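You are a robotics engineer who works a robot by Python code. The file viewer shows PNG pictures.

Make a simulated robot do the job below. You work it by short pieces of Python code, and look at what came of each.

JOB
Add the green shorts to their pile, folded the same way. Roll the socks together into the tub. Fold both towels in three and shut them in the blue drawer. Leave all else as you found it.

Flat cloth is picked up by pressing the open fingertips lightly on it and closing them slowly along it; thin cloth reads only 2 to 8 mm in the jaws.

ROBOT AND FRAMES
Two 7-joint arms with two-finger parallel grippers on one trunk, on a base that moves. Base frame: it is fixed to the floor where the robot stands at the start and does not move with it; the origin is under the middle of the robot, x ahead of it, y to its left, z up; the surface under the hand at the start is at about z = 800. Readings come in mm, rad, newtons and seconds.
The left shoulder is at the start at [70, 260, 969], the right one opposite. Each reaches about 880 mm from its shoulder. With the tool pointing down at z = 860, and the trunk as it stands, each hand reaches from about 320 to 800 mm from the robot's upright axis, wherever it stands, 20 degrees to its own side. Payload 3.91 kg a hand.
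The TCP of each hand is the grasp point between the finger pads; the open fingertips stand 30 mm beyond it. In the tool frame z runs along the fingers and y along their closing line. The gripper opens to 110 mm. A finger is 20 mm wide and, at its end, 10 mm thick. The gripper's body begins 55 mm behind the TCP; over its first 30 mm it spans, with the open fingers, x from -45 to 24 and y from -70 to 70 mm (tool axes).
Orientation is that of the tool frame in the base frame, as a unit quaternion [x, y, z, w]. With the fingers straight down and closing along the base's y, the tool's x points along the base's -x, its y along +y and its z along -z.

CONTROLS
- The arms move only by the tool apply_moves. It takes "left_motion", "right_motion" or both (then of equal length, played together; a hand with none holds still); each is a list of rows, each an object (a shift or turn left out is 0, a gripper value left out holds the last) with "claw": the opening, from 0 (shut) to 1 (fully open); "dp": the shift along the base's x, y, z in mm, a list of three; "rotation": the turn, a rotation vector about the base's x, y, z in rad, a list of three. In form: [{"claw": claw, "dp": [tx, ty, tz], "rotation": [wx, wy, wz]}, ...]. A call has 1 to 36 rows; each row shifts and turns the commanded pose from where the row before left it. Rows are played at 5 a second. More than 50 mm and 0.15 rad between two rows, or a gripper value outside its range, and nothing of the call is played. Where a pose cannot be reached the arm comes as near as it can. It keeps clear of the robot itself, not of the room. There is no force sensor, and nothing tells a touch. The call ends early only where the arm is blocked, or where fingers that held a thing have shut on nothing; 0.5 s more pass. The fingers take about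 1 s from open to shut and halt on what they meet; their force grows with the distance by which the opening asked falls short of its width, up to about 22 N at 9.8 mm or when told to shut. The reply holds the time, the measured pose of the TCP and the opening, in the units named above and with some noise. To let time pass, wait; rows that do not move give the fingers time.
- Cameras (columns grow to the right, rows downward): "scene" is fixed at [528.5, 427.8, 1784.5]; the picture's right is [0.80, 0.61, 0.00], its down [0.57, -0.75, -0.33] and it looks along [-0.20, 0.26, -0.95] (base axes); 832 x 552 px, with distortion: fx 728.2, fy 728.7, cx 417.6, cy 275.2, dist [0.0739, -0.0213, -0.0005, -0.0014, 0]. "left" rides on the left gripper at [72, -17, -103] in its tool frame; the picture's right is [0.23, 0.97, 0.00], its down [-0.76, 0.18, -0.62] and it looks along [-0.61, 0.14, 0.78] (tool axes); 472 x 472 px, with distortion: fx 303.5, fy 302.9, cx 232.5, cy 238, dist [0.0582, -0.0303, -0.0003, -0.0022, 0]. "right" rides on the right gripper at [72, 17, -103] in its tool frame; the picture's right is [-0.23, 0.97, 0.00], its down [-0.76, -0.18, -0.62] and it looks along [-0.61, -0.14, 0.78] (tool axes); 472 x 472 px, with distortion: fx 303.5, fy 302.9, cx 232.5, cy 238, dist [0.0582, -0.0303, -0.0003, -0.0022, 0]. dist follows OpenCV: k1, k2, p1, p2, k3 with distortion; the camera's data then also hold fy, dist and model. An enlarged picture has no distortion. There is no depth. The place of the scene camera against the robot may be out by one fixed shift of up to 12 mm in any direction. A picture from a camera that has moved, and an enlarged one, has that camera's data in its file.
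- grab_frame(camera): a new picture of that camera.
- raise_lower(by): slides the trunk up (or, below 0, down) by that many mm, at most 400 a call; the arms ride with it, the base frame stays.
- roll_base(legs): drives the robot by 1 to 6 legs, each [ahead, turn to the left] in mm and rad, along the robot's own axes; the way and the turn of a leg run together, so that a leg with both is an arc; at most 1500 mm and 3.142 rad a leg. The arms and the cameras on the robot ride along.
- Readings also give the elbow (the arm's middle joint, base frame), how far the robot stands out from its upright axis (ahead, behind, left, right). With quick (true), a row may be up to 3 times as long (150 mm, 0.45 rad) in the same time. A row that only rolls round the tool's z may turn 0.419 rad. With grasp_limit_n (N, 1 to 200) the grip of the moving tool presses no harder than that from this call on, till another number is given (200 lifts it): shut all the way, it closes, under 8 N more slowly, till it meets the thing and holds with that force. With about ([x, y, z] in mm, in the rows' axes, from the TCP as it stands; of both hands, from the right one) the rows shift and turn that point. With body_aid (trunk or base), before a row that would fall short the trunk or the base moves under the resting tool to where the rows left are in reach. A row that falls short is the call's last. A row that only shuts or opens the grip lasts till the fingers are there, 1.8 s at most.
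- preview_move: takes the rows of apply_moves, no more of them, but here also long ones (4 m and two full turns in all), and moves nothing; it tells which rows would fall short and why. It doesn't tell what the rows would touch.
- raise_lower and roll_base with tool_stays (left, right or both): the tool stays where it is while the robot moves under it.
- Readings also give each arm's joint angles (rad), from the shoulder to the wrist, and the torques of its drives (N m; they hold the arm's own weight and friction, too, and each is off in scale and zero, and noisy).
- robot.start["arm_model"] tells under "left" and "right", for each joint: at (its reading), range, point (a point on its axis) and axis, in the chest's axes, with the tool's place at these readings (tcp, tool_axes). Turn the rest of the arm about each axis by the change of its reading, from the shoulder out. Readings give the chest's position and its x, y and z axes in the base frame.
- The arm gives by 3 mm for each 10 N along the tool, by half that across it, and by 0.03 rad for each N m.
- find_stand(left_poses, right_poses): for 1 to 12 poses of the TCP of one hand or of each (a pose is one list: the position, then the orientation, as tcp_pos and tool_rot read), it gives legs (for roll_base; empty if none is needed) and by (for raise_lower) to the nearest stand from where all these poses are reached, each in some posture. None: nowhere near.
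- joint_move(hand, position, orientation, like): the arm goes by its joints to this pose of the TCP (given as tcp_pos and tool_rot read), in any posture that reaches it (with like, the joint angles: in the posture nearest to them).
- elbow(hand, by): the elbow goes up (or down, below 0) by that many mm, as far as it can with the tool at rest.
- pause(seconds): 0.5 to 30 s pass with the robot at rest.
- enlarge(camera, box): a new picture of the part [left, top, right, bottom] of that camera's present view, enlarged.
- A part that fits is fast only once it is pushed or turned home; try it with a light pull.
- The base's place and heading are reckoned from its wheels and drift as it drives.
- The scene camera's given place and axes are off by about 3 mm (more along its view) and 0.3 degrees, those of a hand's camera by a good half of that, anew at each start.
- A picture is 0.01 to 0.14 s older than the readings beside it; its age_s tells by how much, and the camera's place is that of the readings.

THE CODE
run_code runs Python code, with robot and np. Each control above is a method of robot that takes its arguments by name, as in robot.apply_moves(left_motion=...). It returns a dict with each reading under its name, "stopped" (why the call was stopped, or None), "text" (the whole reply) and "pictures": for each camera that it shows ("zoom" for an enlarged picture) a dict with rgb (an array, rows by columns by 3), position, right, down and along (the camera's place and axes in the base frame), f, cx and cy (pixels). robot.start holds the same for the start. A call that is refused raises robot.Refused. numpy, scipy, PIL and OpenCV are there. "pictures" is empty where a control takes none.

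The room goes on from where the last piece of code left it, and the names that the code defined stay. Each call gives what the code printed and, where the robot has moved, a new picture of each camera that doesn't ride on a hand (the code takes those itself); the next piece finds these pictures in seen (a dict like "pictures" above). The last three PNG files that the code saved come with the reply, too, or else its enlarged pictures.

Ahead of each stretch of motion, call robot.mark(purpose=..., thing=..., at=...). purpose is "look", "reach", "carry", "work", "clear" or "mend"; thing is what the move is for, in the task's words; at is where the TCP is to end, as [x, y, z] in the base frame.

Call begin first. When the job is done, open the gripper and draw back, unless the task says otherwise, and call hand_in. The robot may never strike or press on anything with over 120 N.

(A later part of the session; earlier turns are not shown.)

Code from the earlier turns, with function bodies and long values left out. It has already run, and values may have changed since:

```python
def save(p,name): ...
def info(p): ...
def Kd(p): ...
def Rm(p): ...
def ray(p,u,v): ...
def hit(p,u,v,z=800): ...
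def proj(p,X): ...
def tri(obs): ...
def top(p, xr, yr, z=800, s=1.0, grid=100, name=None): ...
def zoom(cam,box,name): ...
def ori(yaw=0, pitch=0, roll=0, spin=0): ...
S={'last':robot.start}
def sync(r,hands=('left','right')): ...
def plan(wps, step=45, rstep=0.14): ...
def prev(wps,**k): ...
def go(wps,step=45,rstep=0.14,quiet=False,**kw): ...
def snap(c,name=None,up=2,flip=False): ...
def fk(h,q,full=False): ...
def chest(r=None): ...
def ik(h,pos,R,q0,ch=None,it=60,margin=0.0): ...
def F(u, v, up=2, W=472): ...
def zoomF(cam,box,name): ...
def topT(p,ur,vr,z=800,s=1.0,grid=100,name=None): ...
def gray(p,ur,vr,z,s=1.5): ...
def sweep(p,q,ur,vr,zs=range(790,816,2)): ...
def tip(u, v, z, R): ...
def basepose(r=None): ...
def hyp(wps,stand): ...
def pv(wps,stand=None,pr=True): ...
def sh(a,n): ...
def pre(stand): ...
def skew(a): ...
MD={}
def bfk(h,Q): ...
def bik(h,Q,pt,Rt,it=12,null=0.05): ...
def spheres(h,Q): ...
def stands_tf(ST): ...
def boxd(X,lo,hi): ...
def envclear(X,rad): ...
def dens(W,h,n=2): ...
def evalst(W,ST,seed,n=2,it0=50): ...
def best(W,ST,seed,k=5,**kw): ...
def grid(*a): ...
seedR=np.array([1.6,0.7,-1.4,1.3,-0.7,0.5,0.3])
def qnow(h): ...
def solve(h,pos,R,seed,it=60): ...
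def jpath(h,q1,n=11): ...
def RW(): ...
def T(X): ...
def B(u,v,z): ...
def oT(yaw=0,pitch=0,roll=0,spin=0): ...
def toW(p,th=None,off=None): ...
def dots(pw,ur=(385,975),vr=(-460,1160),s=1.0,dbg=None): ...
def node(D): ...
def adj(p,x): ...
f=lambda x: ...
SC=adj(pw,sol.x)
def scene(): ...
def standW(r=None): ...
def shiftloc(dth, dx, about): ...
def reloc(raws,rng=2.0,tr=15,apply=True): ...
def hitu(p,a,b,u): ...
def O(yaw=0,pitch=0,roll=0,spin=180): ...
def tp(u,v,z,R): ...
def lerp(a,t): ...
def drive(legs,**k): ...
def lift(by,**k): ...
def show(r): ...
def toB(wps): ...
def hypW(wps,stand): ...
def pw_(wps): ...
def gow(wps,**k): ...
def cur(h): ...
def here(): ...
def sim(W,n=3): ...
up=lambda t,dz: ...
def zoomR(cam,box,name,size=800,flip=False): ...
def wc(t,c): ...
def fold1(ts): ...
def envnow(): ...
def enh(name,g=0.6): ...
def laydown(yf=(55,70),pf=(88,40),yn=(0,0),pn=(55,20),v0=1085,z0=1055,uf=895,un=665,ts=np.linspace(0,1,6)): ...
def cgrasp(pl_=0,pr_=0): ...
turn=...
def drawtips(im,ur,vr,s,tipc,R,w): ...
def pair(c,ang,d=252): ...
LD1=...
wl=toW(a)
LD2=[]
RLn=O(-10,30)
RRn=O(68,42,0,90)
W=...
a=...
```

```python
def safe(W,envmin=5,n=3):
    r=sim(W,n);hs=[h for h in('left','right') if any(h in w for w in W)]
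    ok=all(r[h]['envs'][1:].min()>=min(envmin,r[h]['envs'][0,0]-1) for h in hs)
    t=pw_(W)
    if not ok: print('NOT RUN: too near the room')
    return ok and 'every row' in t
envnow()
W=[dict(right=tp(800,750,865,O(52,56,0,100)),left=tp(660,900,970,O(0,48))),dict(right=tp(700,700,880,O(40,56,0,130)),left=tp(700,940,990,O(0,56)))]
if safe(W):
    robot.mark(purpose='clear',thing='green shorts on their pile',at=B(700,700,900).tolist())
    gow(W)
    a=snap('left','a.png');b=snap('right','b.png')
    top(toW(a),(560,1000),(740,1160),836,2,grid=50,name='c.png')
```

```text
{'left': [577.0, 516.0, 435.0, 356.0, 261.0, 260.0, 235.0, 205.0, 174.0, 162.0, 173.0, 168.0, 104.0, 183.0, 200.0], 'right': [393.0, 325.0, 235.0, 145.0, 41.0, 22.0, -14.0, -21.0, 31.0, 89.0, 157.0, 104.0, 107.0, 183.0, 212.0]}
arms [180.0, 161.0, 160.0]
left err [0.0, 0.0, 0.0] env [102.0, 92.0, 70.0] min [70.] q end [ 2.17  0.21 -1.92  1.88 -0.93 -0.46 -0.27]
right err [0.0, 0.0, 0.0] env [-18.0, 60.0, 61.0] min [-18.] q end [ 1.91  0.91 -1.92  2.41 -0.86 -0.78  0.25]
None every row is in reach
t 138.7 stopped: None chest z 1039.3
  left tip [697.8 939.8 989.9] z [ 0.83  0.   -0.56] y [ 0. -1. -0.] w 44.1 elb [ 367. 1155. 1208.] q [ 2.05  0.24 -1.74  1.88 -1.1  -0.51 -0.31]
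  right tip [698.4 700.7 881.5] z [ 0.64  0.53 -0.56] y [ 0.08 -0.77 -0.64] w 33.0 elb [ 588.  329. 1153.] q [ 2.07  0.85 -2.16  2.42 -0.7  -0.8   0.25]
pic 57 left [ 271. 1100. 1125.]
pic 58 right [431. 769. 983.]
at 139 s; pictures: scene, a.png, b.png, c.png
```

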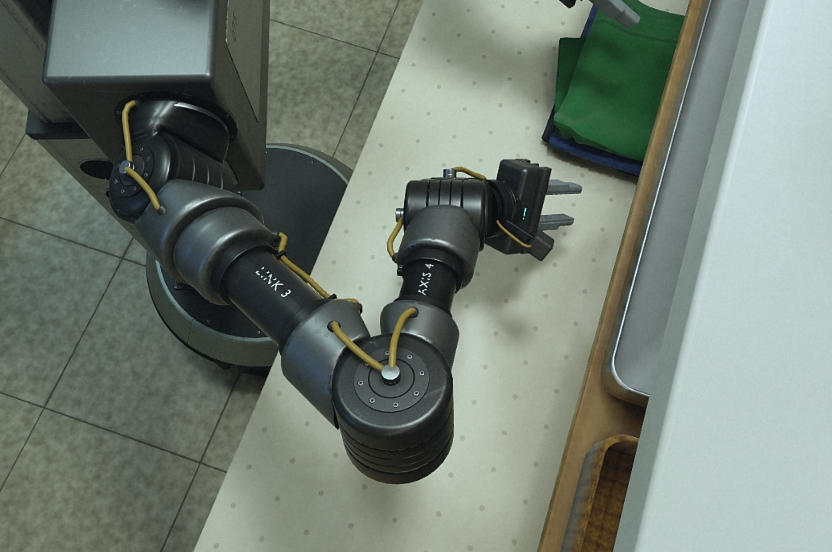

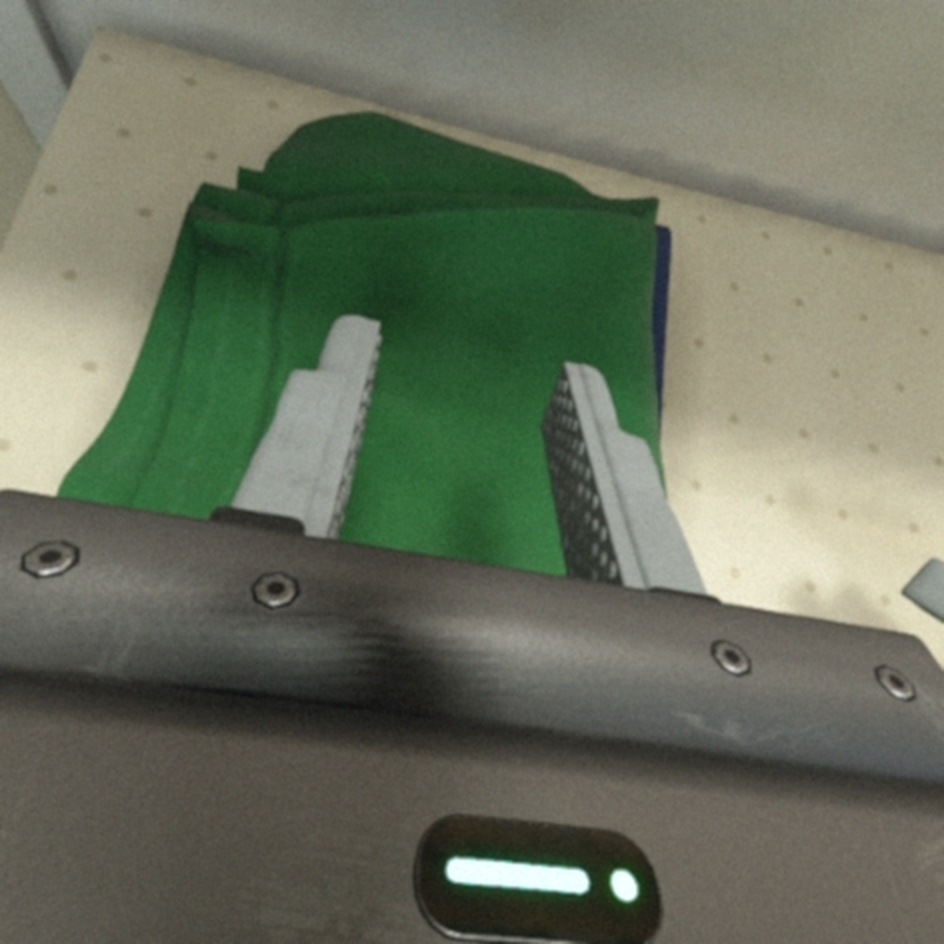

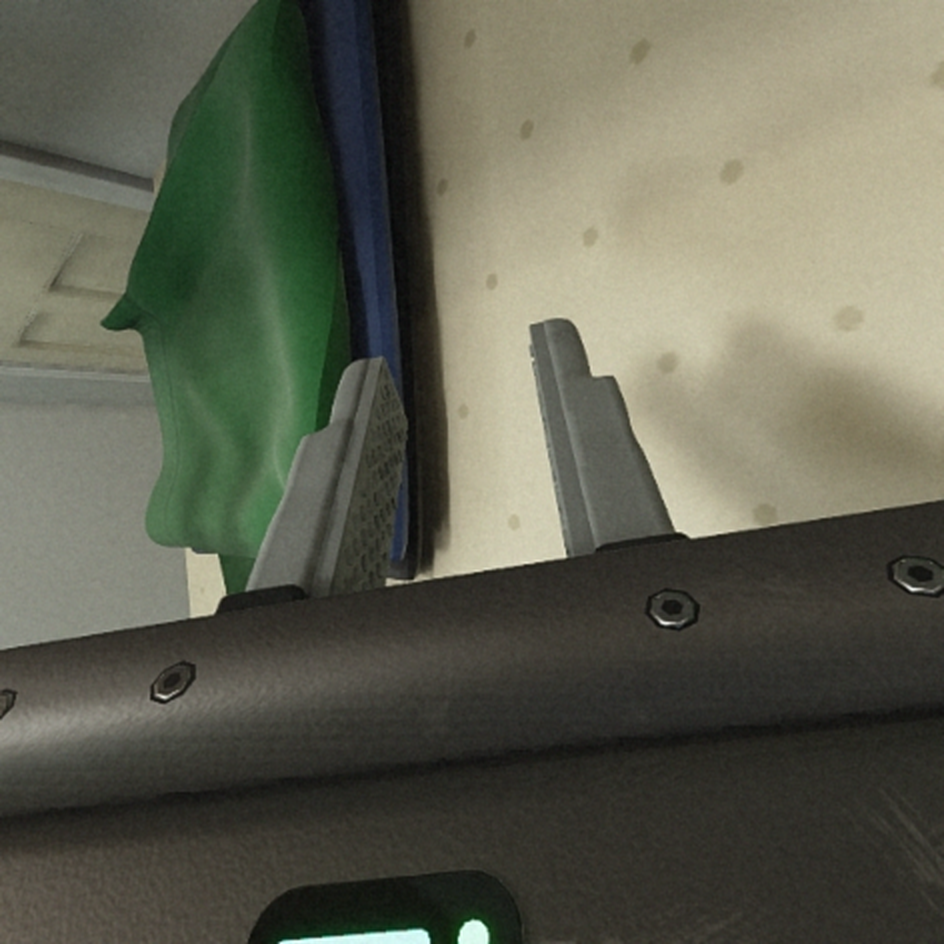

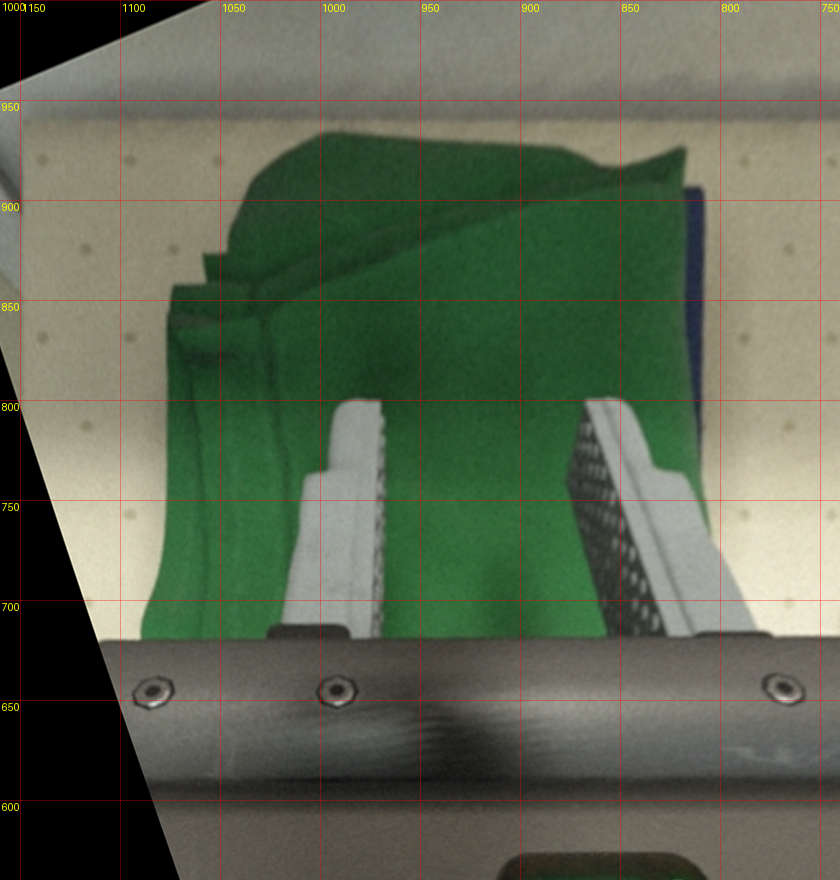

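```python
zc=zoomR('left',[75,45,205,145],'a.png',size=1100);enh('a.png',.7)
zoomR('scene',[530,0,690,170],'b.png')
print(info(zc))
```

```text
{'position': array([ 271.2, 1100.4, 1124.6]), 'right': array([ 0.4453, -0.8757,  0.1869]), 'down': array([-0.8286, -0.4821, -0.2846]), 'along': array([ 0.3393, -0.0281, -0.9402]), 'f': 1122.7, 'cx': 570.8, 'cy': 755.9, 'age_s': 0.124, 'rgb': (472, 472, 3)}
at 139 s; pictures: a.png, b.png
```

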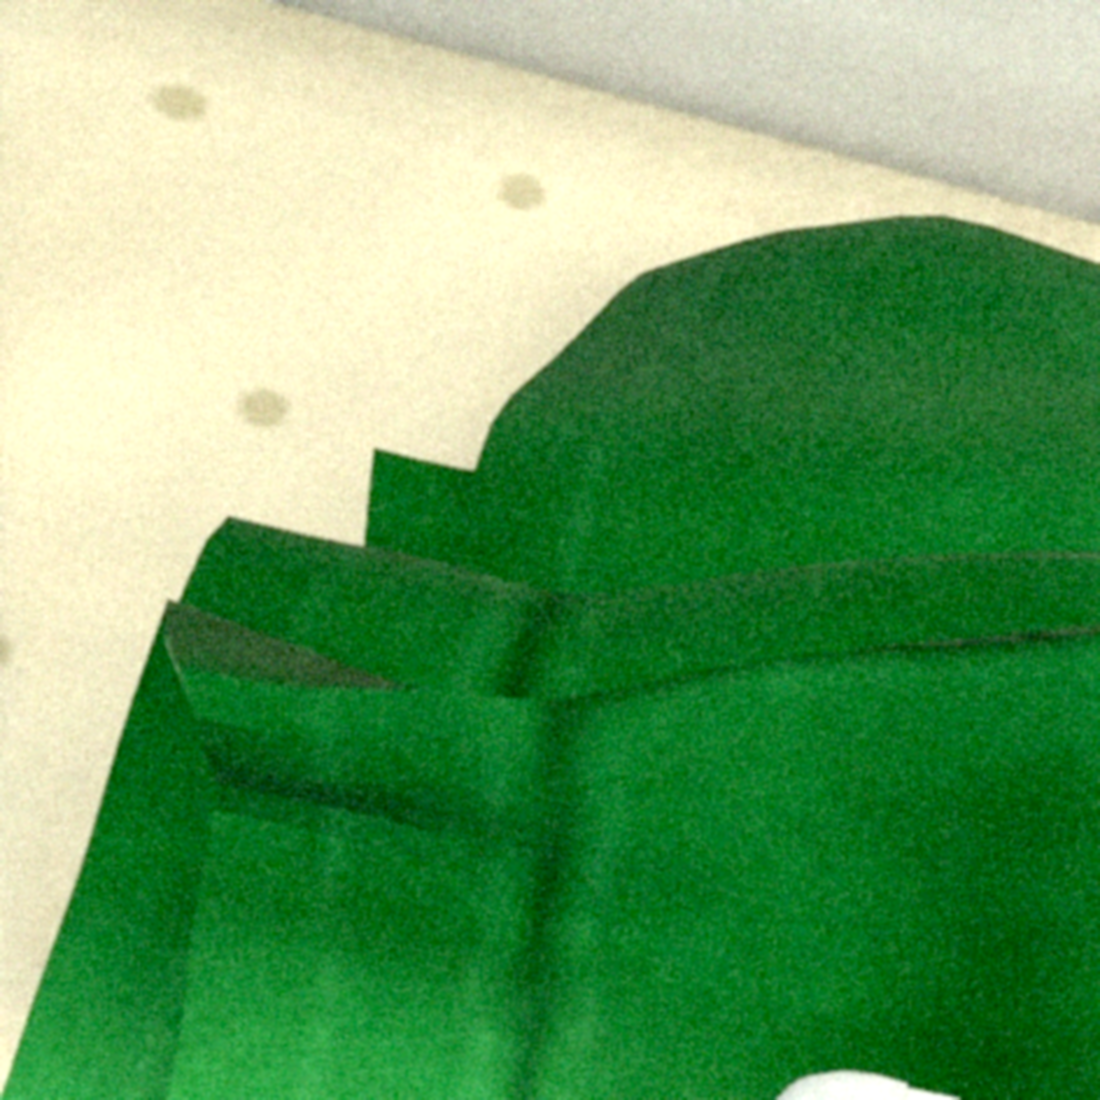

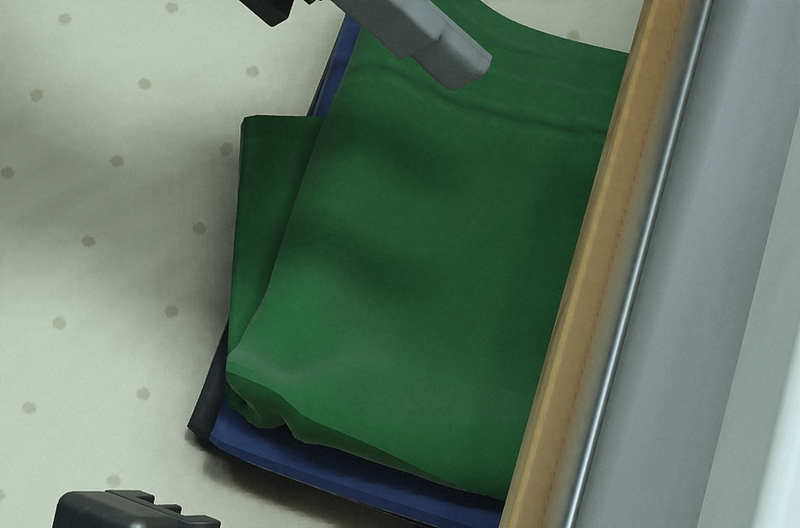

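```python
def sweepclear(poses,q=None):
    Rz,o=stands_tf(np.array(poses,float));out={}
    for hd in('left','right'):
        X,rad=spheres(hd,(qnow(hd) if q is None else q[hd])[None]);X=np.einsum('nij,kj->nki',Rz,X[0])+o[:,None];out[hd]=envclear(X,rad)
    print('sweep',{k:v.round().tolist() for k,v in out.items()});return min(v.min() for v in out.values())
def legposes(legs,n=6):
    u,v,h,cz=here();out=[[u,v,h,cz]]
    for d,t in legs:
        for i in range(n):
            hm=np.radians(h+t/n/2);u+=d/n*np.cos(hm);v+=d/n*np.sin(hm);h+=t/n;out.append([u,v,h,cz])
    return out
def rel(f,l,z,yaw=0,pitch=0,spin=180,st=None):
    u,v,h,cz=st or here();c,s_=np.cos(np.radians(h)),np.sin(np.radians(h))
    return tp(u+c*f-s_*l,v+s_*f+c*l,z,O(h+yaw,pitch,0,spin))
u,v,h,cz=here()
Wc=[dict(right=tp(*p,O(y,pt))) for p,y,pt in[((800,1040,880),70,15),((874,1064,860),85,0),((874,1064,800),85,0),((930,1060,800),85,0),((920,1075,860),85,0)]]
r=best(Wc,grid([u],[v],[65,72,80,88],[cz])
       .tolist()+grid([130],[780,850],[65,80,88],[cz]).tolist(),dict(right=seedR),k=6)
Wt=[dict(left=rel(430,220,980,0,15)+(.45,),right=rel(450,-130,930,0,10)+(0,))]
rr=sim(Wt);sweepclear(legposes([(0,62)],10),{hd:rr[hd]['Q'][-1,0] for hd in('left','right')})
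```

```text
[ 130.  850.   65. 1039.] score -55.0 arms 200.0 ('r', 'err', 0.0, 'mar', 0.0, 'env', -75.0, 'tr', 170.0)
[ 130.  780.   65. 1039.] score -87.0 arms 200.0 ('r', 'err', 18.0, 'mar', 0.0, 'env', -75.0, 'tr', 141.0)
[ 104.  709.   80. 1039.] score -171.0 arms 200.0 ('r', 'err', 60.0, 'mar', 0.0, 'env', -75.0, 'tr', 167.0)
[ 104.  709.   72. 1039.] score -204.0 arms 200.0 ('r', 'err', 76.0, 'mar', 0.0, 'env', -75.0, 'tr', 149.0)
[ 104.  709.   65. 1039.] score -270.0 arms 200.0 ('r', 'err', 112.0, 'mar', 0.0, 'env', -70.0, 'tr', 130.0)
[ 130.  780.   80. 1039.] score -365.0 arms 200.0 ('r', 'err', 157.0, 'mar', 0.0, 'env', -75.0, 'tr', 197.0)
right [ 2.48  1.3  -2.24  1.91 -1.47  0.16 -1.09] [ 2.11  0.84 -2.43  0.92 -1.44  0.54 -1.96]
arms [160.0, 200.0]
left err [0.0, 0.0] env [70.0, 237.0] min [70.] q end [ 2.54  0.58 -1.97  2.3  -1.19  0.44  0.12]
right err [0.0, 0.0] env [64.0, 98.0] min [64.] q end [ 2.39  0.31 -2.    2.15 -1.06  0.4   0.23]
sweep {'left': [237.0, 264.0, 268.0, 278.0, 294.0, 316.0, 343.0, 373.0, 407.0, 443.0, 480.0], 'right': [98.0, 90.0, 76.0, 66.0, 63.0, 65.0, 73.0, 86.0, 105.0, 129.0, 157.0]}
at 139 s; pictures: none, as the robot has not moved
```

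```python
def swivel(h,pose,st,N=300,seed=0):
    rng=np.random.default_rng(seed);m=MD[h];Q=seedR+rng.normal(0,.6,(N,7));Q=np.clip(Q,m['lo'],m['hi'])
    Rz,o=stands_tf(np.array([st],float));pt=np.tile(Rz[0].T@(pose[0]-o[0]),(N,1));Rt=np.tile(Rz[0].T@pose[1].as_matrix(),(N,1,1))
    Q,e=bik(h,Q,pt,Rt,40,null=0);Q=Q[e<1]
    if not len(Q): return None
    X,rad=spheres(h,Q);X=X@Rz[0].T+o[0];env=envclear(X,rad);mar=np.minimum(Q-m['lo'],m['hi']-Q).min(1)
    return Q,env,mar,X[:,4]
for st in[[104,709,62,1039],[104,709,75,1039],[140,800,60,1039],[140,850,60,1039],[140,850,45,1039],[140,850,60,1150],[140,850,60,950]]:
    for y,p in[(75,22),(75,30)]:
        out=swivel('right',tp(915,1066,803,O(y,p)),st)
        if out is None: print(st,y,p,'none');continue
        Q,env,mar,E=out;i=np.argmax(np.minimum(env,mar*200));print(st,y,p,len(Q),'env',env[i].round(),'mar',mar[i].round(2),'elb',E[i].round(),Q[i].round(2),'ez',E[:,2].min().round(),E[:,2].max().round())
```

```text
[104, 709, 62, 1039] 75 22 257 env 11.0 mar 0.18 elb [637. 866. 885.] [ 1.05  0.32  0.6   1.03 -0.33 -1.82  2.6 ] ez 882.0 1161.0
[104, 709, 62, 1039] 75 30 260 env 14.0 mar 0.16 elb [ 733.  744. 1014.] [ 1.41  0.9  -1.04  0.85 -1.31 -0.17 -1.96] ez 863.0 1170.0
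[104, 709, 75, 1039] 75 22 262 env 7.0 mar 0.04 elb [ 747.  777. 1033.] [ 1.46  1.21 -1.16  0.95 -1.42 -0.11 -1.88] ez 849.0 1195.0
[104, 709, 75, 1039] 75 30 263 env 14.0 mar 0.16 elb [ 751.  732. 1009.] [ 1.16  1.31 -0.85  1.15 -1.3  -0.11 -1.83] ez 837.0 1198.0
[140, 800, 60, 1039] 75 22 252 env 7.0 mar 0.04 elb [ 779.  757. 1028.] [ 1.47  1.05 -1.2   1.21 -1.43 -0.1  -1.71] ez 1020.0 1219.0
[140, 800, 60, 1039] 75 30 257 env 14.0 mar 0.27 elb [ 780.  712. 1027.] [ 1.46  1.17 -1.3   1.4  -1.2  -0.04 -1.64] ez 973.0 1220.0
[140, 850, 60, 1039] 75 22 253 env 6.0 mar 0.04 elb [ 779.  757. 1027.] [ 1.43  1.18 -1.19  1.36 -1.43 -0.06 -1.69] ez 1019.0 1233.0
[140, 850, 60, 1039] 75 30 257 env 14.0 mar 0.19 elb [ 774.  718. 1011.] [ 1.24  1.28 -1.02  1.49 -1.28 -0.07 -1.68] ez 973.0 1231.0
[140, 850, 45, 1039] 75 22 264 env 7.0 mar 0.04 elb [ 748.  776. 1032.] [ 1.52  0.7  -1.23  0.97 -1.43 -0.1  -1.87] ez 847.0 1167.0
[140, 850, 45, 1039] 75 30 266 env 14.0 mar 0.32 elb [ 753.  724. 1041.] [ 1.57  0.85 -1.47  1.22 -1.14  0.04 -1.71] ez 835.0 1183.0
[140, 850, 60, 1150] 75 22 265 env 11.0 mar 0.09 elb [617. 934. 878.] [ 0.66  0.24  0.69  1.47  0.22 -1.92  1.97] ez 878.0 1260.0
[140, 850, 60, 1150] 75 30 271 env 14.0 mar 0.33 elb [ 761.  720. 1047.] [ 0.74  1.18 -0.64  1.4  -1.13 -0.18 -1.87] ez 881.0 1250.0
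[140, 850, 60, 950] 75 22 250 env 10.0 mar 0.26 elb [ 763.  754. 1058.] [ 2.27  1.11 -2.23  1.41 -1.21  0.29 -1.52] ez 1012.0 1191.0
[140, 850, 60, 950] 75 30 254 env 14.0 mar 0.22 elb [ 770.  718. 1010.] [ 2.06  1.26 -1.85  1.5  -1.24  0.14 -1.56] ez 968.0 1193.0
at 139 s; pictures: none, as the robot has not moved
```

```python
Wt=[dict(left=rel(500,230,985,-10,35),right=rel(540,-90,920,15,42,195)),dict(left=rel(430,220,980,0,15)+(.45,),right=rel(520,-170,925,16,32,270)+(0,))]
rr=sim(Wt);c=sweepclear(legposes([(0,41)],8),{hd:rr[hd]['Q'][-1,0] for hd in('left','right')})
print(rr['right']['Q'][-1,0].round(2))
if safe(Wt):
    robot.mark(purpose='mend',thing='straighten the skewed lowest leg of the green shorts',at=B(875,1062,830).tolist())
    gow(Wt)
    sweepclear(legposes([(0,41)],8))
```

```text
arms [160.0, 216.0, 237.0]
left err [0.0, 0.0, 0.0] env [70.0, 227.0, 237.0] min [70.] q end [ 2.56  0.58 -2.01  2.3  -1.15  0.44  0.12]
right err [0.0, 0.0, 0.0] env [64.0, 83.0, 84.0] min [53.] q end [ 2.31  0.53 -2.04  2.27 -1.04 -0.11 -1.71]
sweep {'left': [237.0, 264.0, 266.0, 272.0, 282.0, 296.0, 315.0, 336.0, 361.0], 'right': [84.0, 61.0, 41.0, 26.0, 15.0, 8.0, 5.0, 7.0, 12.0]}
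[ 2.31  0.53 -2.04  2.27 -1.04 -0.11 -1.71]
arms [160.0, 216.0, 237.0]
left err [0.0, 0.0, 0.0] env [70.0, 227.0, 237.0] min [70.] q end [ 2.56  0.58 -2.01  2.3  -1.15  0.44  0.12]
right err [0.0, 0.0, 0.0] env [64.0, 83.0, 84.0] min [53.] q end [ 2.31  0.53 -2.04  2.27 -1.04 -0.11 -1.71]
None every row is in reach
t 142.8 stopped: None chest z 1038.8
  left tip [ 424.8 1069.1  979.8] z [ 0.24  0.09 -0.97] y [ 0.36 -0.93  0.  ] w 50.2 elb [ 202. 1231. 1293.] q [ 2.48  0.61 -1.88  2.31 -1.26  0.44  0.12]
  right tip [648.5 738.1 926.8] z [ 0.43  0.32 -0.85] y [0.67 0.52 0.53] w 0.0 elb [ 555.  433. 1275.] q [ 2.37  0.5  -2.11  2.28 -0.96 -0.1  -1.7 ]
sweep {'left': [240.0, 263.0, 266.0, 272.0, 283.0, 297.0, 316.0, 337.0, 362.0], 'right': [95.0, 72.0, 53.0, 38.0, 27.0, 20.0, 17.0, 19.0, 25.0]}
at 143 s; pictures: scene
```

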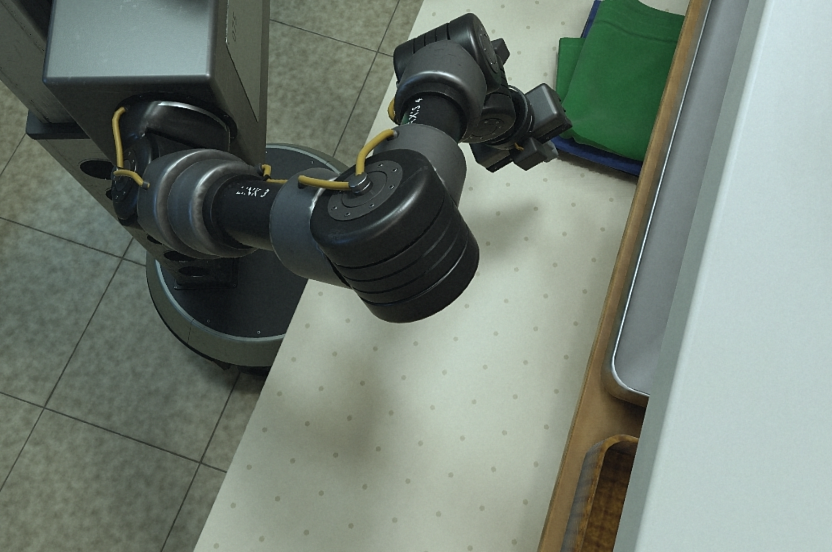

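```python
def elbowq(h,z):
    q=qnow(h).copy();p,R,_,_=bfk(h,q[None]);cz=here()[3]
    for i in range(400):
        p_,R_,pts,axs=bfk(h,q[None]);ez=pts[0,3,2]+cz
        if abs(ez-z)<3:break
        J=np.concatenate([np.cross(axs,p_[:,None]-pts)/300,axs],2)[0].T;n=np.linalg.svd(J)[2][-1]
        dz=sum(np.cross(axs[0,j],pts[0,3]-pts[0,j])[2]*n[j] for j in range(3))
        q2=q+n*0.02*np.sign(dz*(z-ez))
        if (q2<MD[h]['lo']+.02).any() or (q2>MD[h]['hi']-.02).any():break
        q=bik(h,q2[None],p,R,3,null=0)[0][0]
    return q,ez
u,v,h,cz=here();st=[u,v,h+41,cz]
Rc=O(78,30,0,270)
Wc=[dict(right=rel(520,-170,925,16,32,270,st))]+[dict(right=tp(*p,Rc)) for p in[(760,1070,885),(872,1070,865),(872,1066,806),(928,1066,806),(915,1075,865)]]
_b=bik
for z in(1100,1050,1000):
    q,ez=elbowq('right',z);print(z,ez.round(),q.round(2))
    sweepclear(legposes([(0,41)],6),dict(left=qnow('left'),right=q))
    bik=lambda h,Q,pt,Rt,it=12,null=0.05:_b(h,Q,pt,Rt,it,0.0)
    r=evalst(Wc,[st],dict(right=q),n=3,it0=3);bik=_b
    print(' err',r['right']['errs'][:,0].round().tolist(),'env',r['right']['envs'][:,0].round().tolist(),r['right']['Q'][-4,0].round(2))
```

```text
1100 1180.0 [ 2.01  0.59 -1.56  2.28 -1.44 -0.11 -1.71]
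sweep {'left': [240.0, 264.0, 270.0, 283.0, 303.0, 330.0, 362.0], 'right': [40.0, 10.0, -12.0, -26.0, -33.0, -31.0, -21.0]}
 err [0.0, 0.0, 0.0, 0.0, 0.0, 0.0, 0.0, 0.0, 0.0, 0.0, 0.0, 0.0, 0.0, 0.0, 0.0, 0.0] env [-22.0, -64.0, -45.0, -58.0, -51.0, -44.0, -65.0, -55.0, -45.0, -35.0, -40.0, -43.0, -42.0, -54.0, -65.0, -69.0] [ 1.93  0.86 -2.39  1.01 -0.63  0.48 -3.  ]
1050 1180.0 [ 2.01  0.59 -1.56  2.28 -1.44 -0.11 -1.71]
sweep {'left': [240.0, 264.0, 270.0, 283.0, 303.0, 330.0, 362.0], 'right': [40.0, 10.0, -12.0, -26.0, -33.0, -31.0, -21.0]}
 err [0.0, 0.0, 0.0, 0.0, 0.0, 0.0, 0.0, 0.0, 0.0, 0.0, 0.0, 0.0, 0.0, 0.0, 0.0, 0.0] env [-22.0, -64.0, -45.0, -58.0, -51.0, -44.0, -65.0, -55.0, -45.0, -35.0, -40.0, -43.0, -42.0, -54.0, -65.0, -69.0] [ 1.93  0.86 -2.39  1.01 -0.63  0.48 -3.  ]
1000 1180.0 [ 2.01  0.59 -1.56  2.28 -1.44 -0.11 -1.71]
sweep {'left': [240.0, 264.0, 270.0, 283.0, 303.0, 330.0, 362.0], 'right': [40.0, 10.0, -12.0, -26.0, -33.0, -31.0, -21.0]}
 err [0.0, 0.0, 0.0, 0.0, 0.0, 0.0, 0.0, 0.0, 0.0, 0.0, 0.0, 0.0, 0.0, 0.0, 0.0, 0.0] env [-22.0, -64.0, -45.0, -58.0, -51.0, -44.0, -65.0, -55.0, -45.0, -35.0, -40.0, -43.0, -42.0, -54.0, -65.0, -69.0] [ 1.93  0.86 -2.39  1.01 -0.63  0.48 -3.  ]
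at 143 s; pictures: none, as the robot has not moved
```

```python
def elbowq(h,z,q=None):
    q=(qnow(h) if q is None else q).copy();p,R,_,_=bfk(h,q[None]);cz=here()[3]
    for i in range(400):
        p_,R_,pts,axs=bfk(h,q[None]);ez=pts[0,3,2]+cz
        if abs(ez-z)<3:break
        J=np.concatenate([np.cross(axs,p_[:,None]-pts)/300,axs],2)[0].T;n=np.linalg.svd(J)[2][-1]
        dz=sum(np.cross(axs[0,j],pts[0,3]-pts[0,j])[2]*n[j] for j in range(3))
        q2=q+n*0.02*np.sign(dz*(z-ez))
        if (q2<MD[h]['lo']+.02).any() or (q2>MD[h]['hi']-.02).any():break
        q=bik(h,q2[None],p,R,3,null=0)[0][0]
    return q,ez
def ev1(W,st,h,q,null):
    global bik
    bik=lambda h_,Q,pt,Rt,it=12,null_=None,**k:_b(h_,Q,pt,Rt,it,null)
    try: r=evalst(W,[st],{h:q},n=3,it0=3)
    finally: bik=_b
    print('  null',null,'err',r[h]['errs'][:,0].max().round(),'env',r[h]['envs'][:,0].round().tolist(),r[h]['Q'][-1,0].round(2));return r[h]['Q'][-1,0]
st=[u,v,h+39,cz]
E0=tp(640,1200,890,O(72,55))
q=ev1([dict(right=rel(520,-170,925,16,32,270,st)),dict(right=E0)],st,'right',qnow('right'),0.02)
for z in(1060,1020,980):
    q2,ez=elbowq('right',z,q);X,rad=spheres('right',q2[None]);Rz,o=stands_tf(np.array([st]));print(z,ez.round(),q2.round(2),(X[0]@Rz[0].T+o[0])[4].round())
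    Wc=[dict(right=E0),dict(right=tp(800,1110,885,O(76,48))),dict(right=tp(872,1075,860,O(78,36))),dict(right=tp(874,1066,806,O(78,30))),dict(right=tp(920,1066,806,O(62,30)))]
    for nl in(0,0.02): ev1(Wc,st,'right',q2,nl)
```

```text
null 0.02 err 0.0 env [20.0, -23.0, -46.0, -51.0] [ 1.92  0.7  -1.99  1.9  -0.71 -0.59 -0.73]
1060 1062.0 [ 1.65  0.75 -1.55  1.89 -0.95 -0.66 -0.86] [ 717.  780. 1062.]
  null 0 err 0.0 env [6.0, 9.0, 5.0, -1.0, -6.0, -11.0, -16.0, -3.0, 3.0, 8.0, 8.0, 8.0, 8.0] [ 1.66  0.88 -1.67  1.02 -1.06  0.01 -1.45]
  null 0.02 err 0.0 env [6.0, 7.0, 5.0, -1.0, -6.0, -11.0, -15.0, -7.0, -4.0, 0.0, -0.0, -1.0, -1.0] [ 1.71  0.88 -1.78  1.04 -1.01  0.05 -1.41]
1020 1022.0 [ 1.49  0.74 -1.29  1.87 -1.09 -0.7  -0.92] [ 716.  783. 1022.]
  null 0 err 0.0 env [46.0, 31.0, 5.0, 0.0, -6.0, -11.0, -16.0, -3.0, 9.0, 21.0, 22.0, 22.0, 22.0] [ 1.55  0.88 -1.39  0.97 -1.17 -0.12 -1.57]
  null 0.02 err 0.0 env [46.0, 31.0, 5.0, -0.0, -6.0, -11.0, -16.0, -4.0, 9.0, 15.0, 13.0, 11.0, 10.0] [ 1.65  0.88 -1.65  1.01 -1.07 -0.   -1.46]
980 982.0 [ 1.33  0.7  -1.04  1.86 -1.23 -0.76 -0.99] [708. 791. 982.]
  null 0 err 0.0 env [70.0, 29.0, 7.0, 1.0, -4.0, -9.0, -14.0, -2.0, 11.0, 23.0, 24.0, 24.0, 25.0] [ 1.44  0.85 -1.12  0.92 -1.26 -0.26 -1.68]
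  null 0.02 err 0.0 env [70.0, 29.0, 6.0, 1.0, -5.0, -10.0, -15.0, -3.0, 9.0, 21.0, 21.0, 21.0, 20.0] [ 1.6   0.88 -1.52  0.99 -1.12 -0.06 -1.52]
at 143 s; pictures: none, as the robot has not moved
```

```python
P0=rel(600,-150,895,10,56,200)
q=ev1([dict(right=cur('right')),dict(right=P0)],here(),'right',qnow('right'),0.02)
q2,ez=elbowq('right',990,q);print(ez,q2.round(2))
sweepclear(legposes([(0,39)],6),dict(left=qnow('left'),right=q2))
Wc=[dict(right=tp(720,1150,870,O(74,52))),dict(right=tp(850,1105,845,O(78,42))),dict(right=tp(874,1075,838,O(78,34))),dict(right=tp(874,1066,806,O(78,30))),dict(right=tp(920,1066,806,O(62,30)))]
for nl in(0,0.02): ev1([dict(right=rel(600,-150,895,10,56,200,st))]+Wc,st,'right',q2,nl)
```

```text
null 0.02 err 0.0 env [94.0, 74.0, 57.0, 46.0] [ 2.11  0.42 -2.13  2.24 -1.01 -0.78 -0.36]
1108.9992578052102 [ 1.78  0.52 -1.64  2.23 -1.44 -0.81 -0.4 ]
sweep {'left': [240.0, 264.0, 269.0, 280.0, 298.0, 323.0, 352.0], 'right': [21.0, -1.0, -16.0, -24.0, -26.0, -22.0, -12.0]}
  null 0 err 0.0 env [-12.0, -1.0, 21.0, 32.0, 24.0, 22.0, 19.0, 12.0, 6.0, 0.0, 7.0, 13.0, 16.0, 16.0, 16.0, 15.0] [ 1.62  0.88 -1.58  1.   -1.1  -0.03 -1.49]
  null 0.02 err 0.0 env [-12.0, -12.0, 9.0, 21.0, 20.0, 17.0, 13.0, 7.0, 2.0, -4.0, -3.0, -1.0, 0.0, -0.0, -1.0, -1.0] [ 1.71  0.88 -1.78  1.04 -1.01  0.05 -1.41]
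at 143 s; pictures: none, as the robot has not moved
```

```python
for f_,l_,y,p in[(620,-230,-5,60),(600,-200,-5,66),(640,-250,-15,62),(560,-230,-15,66),(680,-200,0,60)]:
    P0=rel(f_,l_,890,y,p,200);print(f_,l_,y,p,P0[0].round())
    q=ev1([dict(right=cur('right')),dict(right=P0)],here(),'right',qnow('right'),0.02)
    q2,ez=elbowq('right',990,q);print('  ',ez.round(),q2.round(2))
    sweepclear(legposes([(0,39)],6),dict(left=qnow('left'),right=q2))
    ev1([dict(right=rel(f_,l_,890,y,p,200,st))]+Wc,st,'right',q2,0.01)
```

```text
620 -230 -5 60 [741. 710. 905.]
  null 0.02 err 0.0 env [94.0, 74.0, 57.0, 48.0] [ 2.12  0.39 -2.27  2.21 -1.19 -0.87 -0.03]
   1157.0 [ 1.95  0.49 -2.    2.2  -1.44 -0.89 -0.05]
sweep {'left': [240.0, 264.0, 269.0, 280.0, 298.0, 323.0, 352.0], 'right': [27.0, 3.0, -14.0, -24.0, -27.0, -22.0, -10.0]}
  null 0.01 err 0.0 env [-10.0, -48.0, -27.0, -13.0, -11.0, -10.0, -11.0, -15.0, -19.0, -23.0, -20.0, -17.0, -14.0, -13.0, -12.0, -12.0] [ 1.76  0.87 -1.91  1.06 -0.95  0.1  -1.35]
600 -200 -5 66 [710. 730. 902.]
  null 0.02 err 0.0 env [94.0, 73.0, 60.0, 82.0] [ 2.16  0.04 -2.47  2.3  -1.37 -0.95  0.56]
   1221.0 [ 2.13  0.08 -2.42  2.29 -1.44 -0.95  0.56]
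sweep {'left': [240.0, 264.0, 269.0, 280.0, 298.0, 323.0, 352.0], 'right': [73.0, 64.0, 61.0, 65.0, 75.0, 90.0, 97.0]}
  null 0.01 err 0.0 env [97.0, -22.0, -66.0, -55.0, -48.0, -42.0, -39.0, -41.0, -42.0, -44.0, -40.0, -36.0, -31.0, -29.0, -26.0, -24.0] [ 1.82  0.86 -2.05  1.08 -0.87  0.16 -1.28]
640 -250 -15 62 [765. 703. 904.]
  null 0.02 err 0.0 env [94.0, 73.0, 58.0, 53.0] [ 2.12  0.26 -2.34  2.1  -1.31 -0.8   0.22]
   1188.0 [ 2.04  0.33 -2.2   2.1  -1.44 -0.83  0.2 ]
sweep {'left': [240.0, 264.0, 269.0, 280.0, 298.0, 323.0, 352.0], 'right': [39.0, 20.0, 9.0, 4.0, 7.0, 16.0, 32.0]}
  null 0.01 err 0.0 env [32.0, -35.0, -61.0, -41.0, -36.0, -32.0, -30.0, -33.0, -36.0, -38.0, -34.0, -31.0, -27.0, -25.0, -23.0, -21.0] [ 1.81  0.86 -2.01  1.08 -0.89  0.14 -1.3 ]
560 -230 -15 66 [682. 693. 902.]
  null 0.02 err 12.0 env [94.0, 80.0, 92.0, 102.0] [ 2.21 -0.15 -2.57  2.41 -1.47 -0.76  0.99]
   1241.0 [ 2.21 -0.15 -2.57  2.41 -1.47 -0.76  0.99]
sweep {'left': [240.0, 264.0, 269.0, 280.0, 298.0, 323.0, 352.0], 'right': [102.0, 102.0, 102.0, 102.0, 102.0, 102.0, 102.0]}
  null 0.01 err 12.0 env [102.0, 27.0, -58.0, -64.0, -55.0, -49.0, -44.0, -45.0, -46.0, -48.0, -43.0, -38.0, -34.0, -31.0, -28.0, -26.0] [ 1.83  0.86 -2.07  1.09 -0.86  0.16 -1.27]
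680 -200 0 60 [787. 757. 905.]
  null 0.02 err 0.0 env [94.0, 68.0, 46.0, 29.0] [ 1.98  0.49 -2.09  1.98 -0.97 -0.83 -0.54]
   1020.0 [ 1.49  0.57 -1.31  1.93 -1.44 -0.99 -0.76]
sweep {'left': [240.0, 264.0, 269.0, 280.0, 298.0, 323.0, 352.0], 'right': [55.0, 55.0, 54.0, 51.0, 50.0, 51.0, 54.0]}
  null 0.01 err 0.0 env [54.0, 57.0, 53.0, 33.0, 25.0, 23.0, 19.0, 13.0, 6.0, 0.0, 7.0, 14.0, 21.0, 21.0, 21.0, 21.0] [ 1.59  0.88 -1.49  0.98 -1.13 -0.07 -1.53]
at 143 s; pictures: none, as the robot has not moved
```

```python
W=[dict(right=rel(680,-200,890,0,60,200))]
if safe(W):
    gow(W,quiet=True)
    ez=T(S['last']['right_elbow'])[2]
    r=robot.elbow(hand='right',by=float(1020-ez));sync(r);show(r)
    c=sweepclear(legposes([(0,39)],6))
    if c>15:
        turn(39)
        a=snap('left');b=snap('right','b.png');reloc([b],rng=1,tr=9);show(S['last'])
```

```text
arms [237.0, 304.0]
right err [0.0, 0.0] env [94.0, 26.0] min [26.] q end [ 1.95  0.5  -2.03  1.97 -1.01 -0.84 -0.56]
None every row is in reach
t 147.3 stopped: None chest z 1039.3
  left tip [ 424.4 1069.7  979.9] z [ 0.24  0.09 -0.97] y [ 0.36 -0.93  0.  ] w 50.2 elb [ 202. 1231. 1293.] q [ 2.48  0.61 -1.88  2.31 -1.26  0.44  0.12]
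  right tip [808.5 767.4 892.1] z [ 0.81  0.31 -0.5 ] y [ 0.5  -0.81  0.3 ] w 0.0 elb [ 641.  447. 1027.] q [ 1.52  0.56 -1.34  1.94 -1.46 -0.99 -0.72]
sweep {'left': [240.0, 264.0, 269.0, 281.0, 299.0, 323.0, 353.0], 'right': [57.0, 54.0, 47.0, 44.0, 43.0, 44.0, 47.0]}
t 150.0 stopped: None chest z 1039.3
  left tip [ 117.1 1190.4  979.9] z [ 0.12  0.23 -0.97] y [ 0.88 -0.48 -0.  ] w 50.2 elb [-156. 1170. 1293.] q [ 2.48  0.61 -1.88  2.32 -1.26  0.44  0.12]
  right tip [ 605.7 1206.6  892. ] z [ 0.42  0.76 -0.5 ] y [ 0.9  -0.3   0.31] w 0.0 elb [ 683.  854. 1028.] q [ 1.52  0.56 -1.34  1.94 -1.47 -0.99 -0.72]
  stand (odometry) [103. 708.] 61.1 [680.0, 280.0, 520.0, 510.0]
pic 59 left [-298. 1191. 1128.]
pic 60 right [ 144. 1254. 1022.]
few dots 0
t 150.0 stopped: None chest z 1039.3
  left tip [ 123.9 1190.2  979.9] z [ 0.13  0.23 -0.97] y [ 0.87 -0.49 -0.  ] w 50.2 elb [-150. 1174. 1293.] q [ 2.48  0.61 -1.88  2.32 -1.26  0.44  0.12]
  right tip [ 612.6 1199.6  892. ] z [ 0.43  0.75 -0.5 ] y [ 0.9  -0.32  0.31] w 0.0 elb [ 685.  845. 1028.] q [ 1.52  0.56 -1.34  1.94 -1.47 -0.99 -0.72]
at 150 s; pictures: scene, b.png
```

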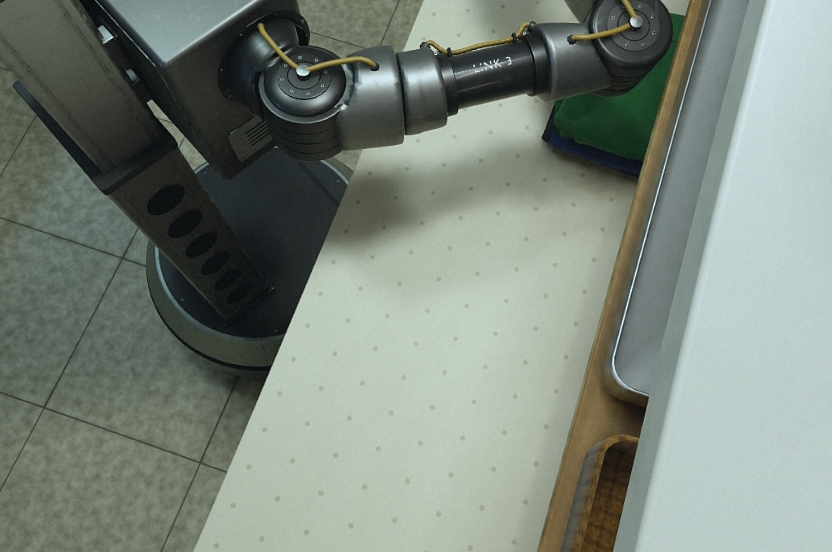

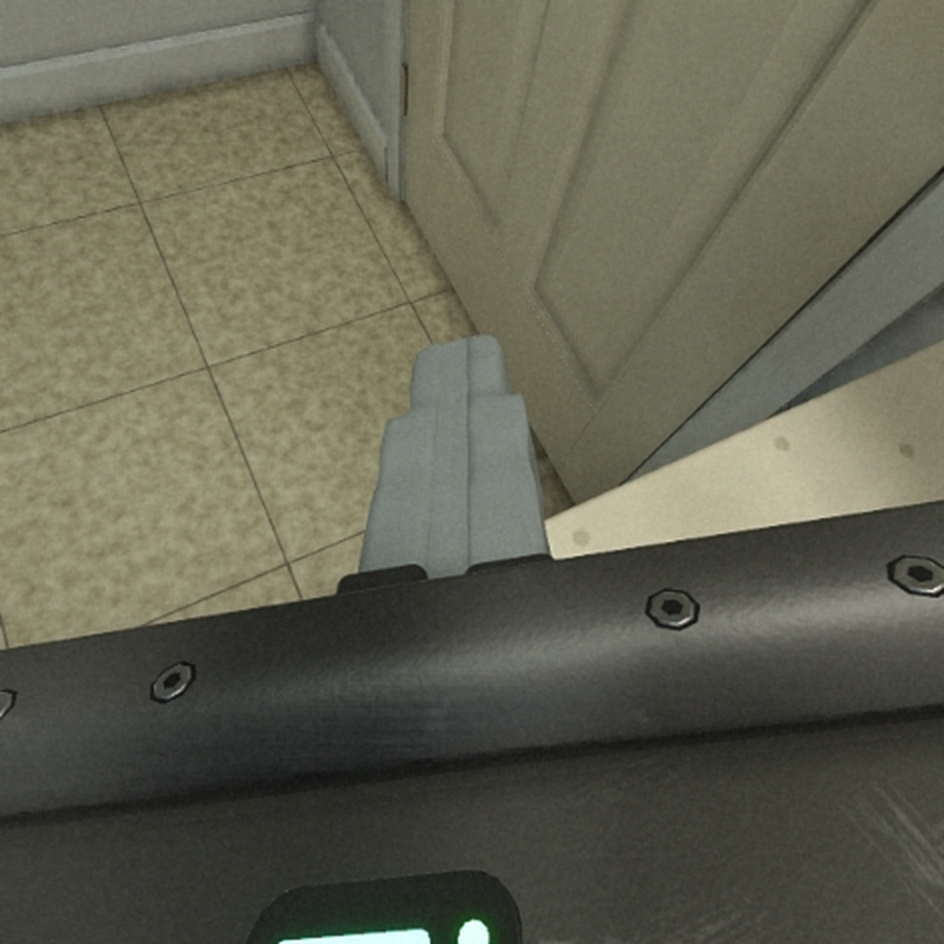

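```python
def ev0(W,h,null=0.0): return ev1([{h:cur(h)}]+W,here(),h,qnow(h),null)
W=[dict(right=tp(740,1160,865,O(74,54))),dict(right=tp(868,1118,845,O(78,44)))]
ev0(W,'right');ev0(W,'right',.02)
if 'every row' in pw_(W):
    gow(W[:1]);envnow()
    if T(S['last']['right_elbow'])[2]<1062:
        gow(W[1:]);envnow()
        b=snap('right','b.png');reloc([b],rng=.5,tr=6)
        top(toW(b),(800,1000),(980,1180),815,4,grid=20,name='c.png')
```

```text
null 0.0 err 0.0 env [48.0, 62.0, 54.0, 44.0, 38.0, 33.0, 27.0] [ 1.43  0.96 -1.2   1.22 -1.01 -0.09 -1.72]
  null 0.02 err 0.0 env [48.0, 53.0, 54.0, 44.0, 38.0, 32.0, 26.0] [ 1.49  0.97 -1.33  1.24 -0.95 -0.04 -1.67]
None every row is in reach
t 151.3 stopped: None chest z 1039.7
  left tip [ 124.  1190.4  979.9] z [ 0.13  0.23 -0.97] y [ 0.87 -0.49 -0.  ] w 50.2 elb [-150. 1173. 1294.] q [ 2.49  0.61 -1.89  2.32 -1.26  0.44  0.13]
  right tip [ 740.2 1160.   865.1] z [ 0.22  0.78 -0.59] y [ 0.96 -0.27 -0.  ] w 0.0 elb [738. 703. 998.] q [ 1.35  0.96 -1.21  1.76 -0.87 -0.48 -1.3 ]
{'left': [739.0, 772.0, 787.0, 802.0, 801.0, 750.0, 674.0, 600.0, 572.0, 577.0, 551.0, 617.0, 558.0, 595.0, 604.0], 'right': [296.0, 233.0, 156.0, 99.0, 70.0, 79.0, 64.0, 43.0, 94.0, 142.0, 184.0, 188.0, 108.0, 223.0, 248.0]}
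t 152.7 stopped: None chest z 1039.7
  left tip [ 123.8 1190.1  980. ] z [ 0.13  0.23 -0.97] y [ 0.87 -0.49 -0.  ] w 50.2 elb [-150. 1173. 1294.] q [ 2.49  0.61 -1.89  2.32 -1.26  0.44  0.13]
  right tip [ 868.2 1117.5  845.3] z [ 0.14  0.68 -0.72] y [ 0.98 -0.21 -0.  ] w 0.0 elb [ 740.  702. 1019.] q [ 1.44  0.97 -1.24  1.24 -0.99 -0.07 -1.7 ]
{'left': [739.0, 772.0, 787.0, 802.0, 801.0, 750.0, 674.0, 600.0, 572.0, 577.0, 551.0, 617.0, 558.0, 595.0, 604.0], 'right': [296.0, 231.0, 150.0, 85.0, 49.0, 60.0, 47.0, 27.0, 82.0, 142.0, 190.0, 190.0, 119.0, 237.0, 267.0]}
pic 61 right [ 458. 1302.  991.]
few dots 1
at 153 s; pictures: scene, b.png, c.png
```

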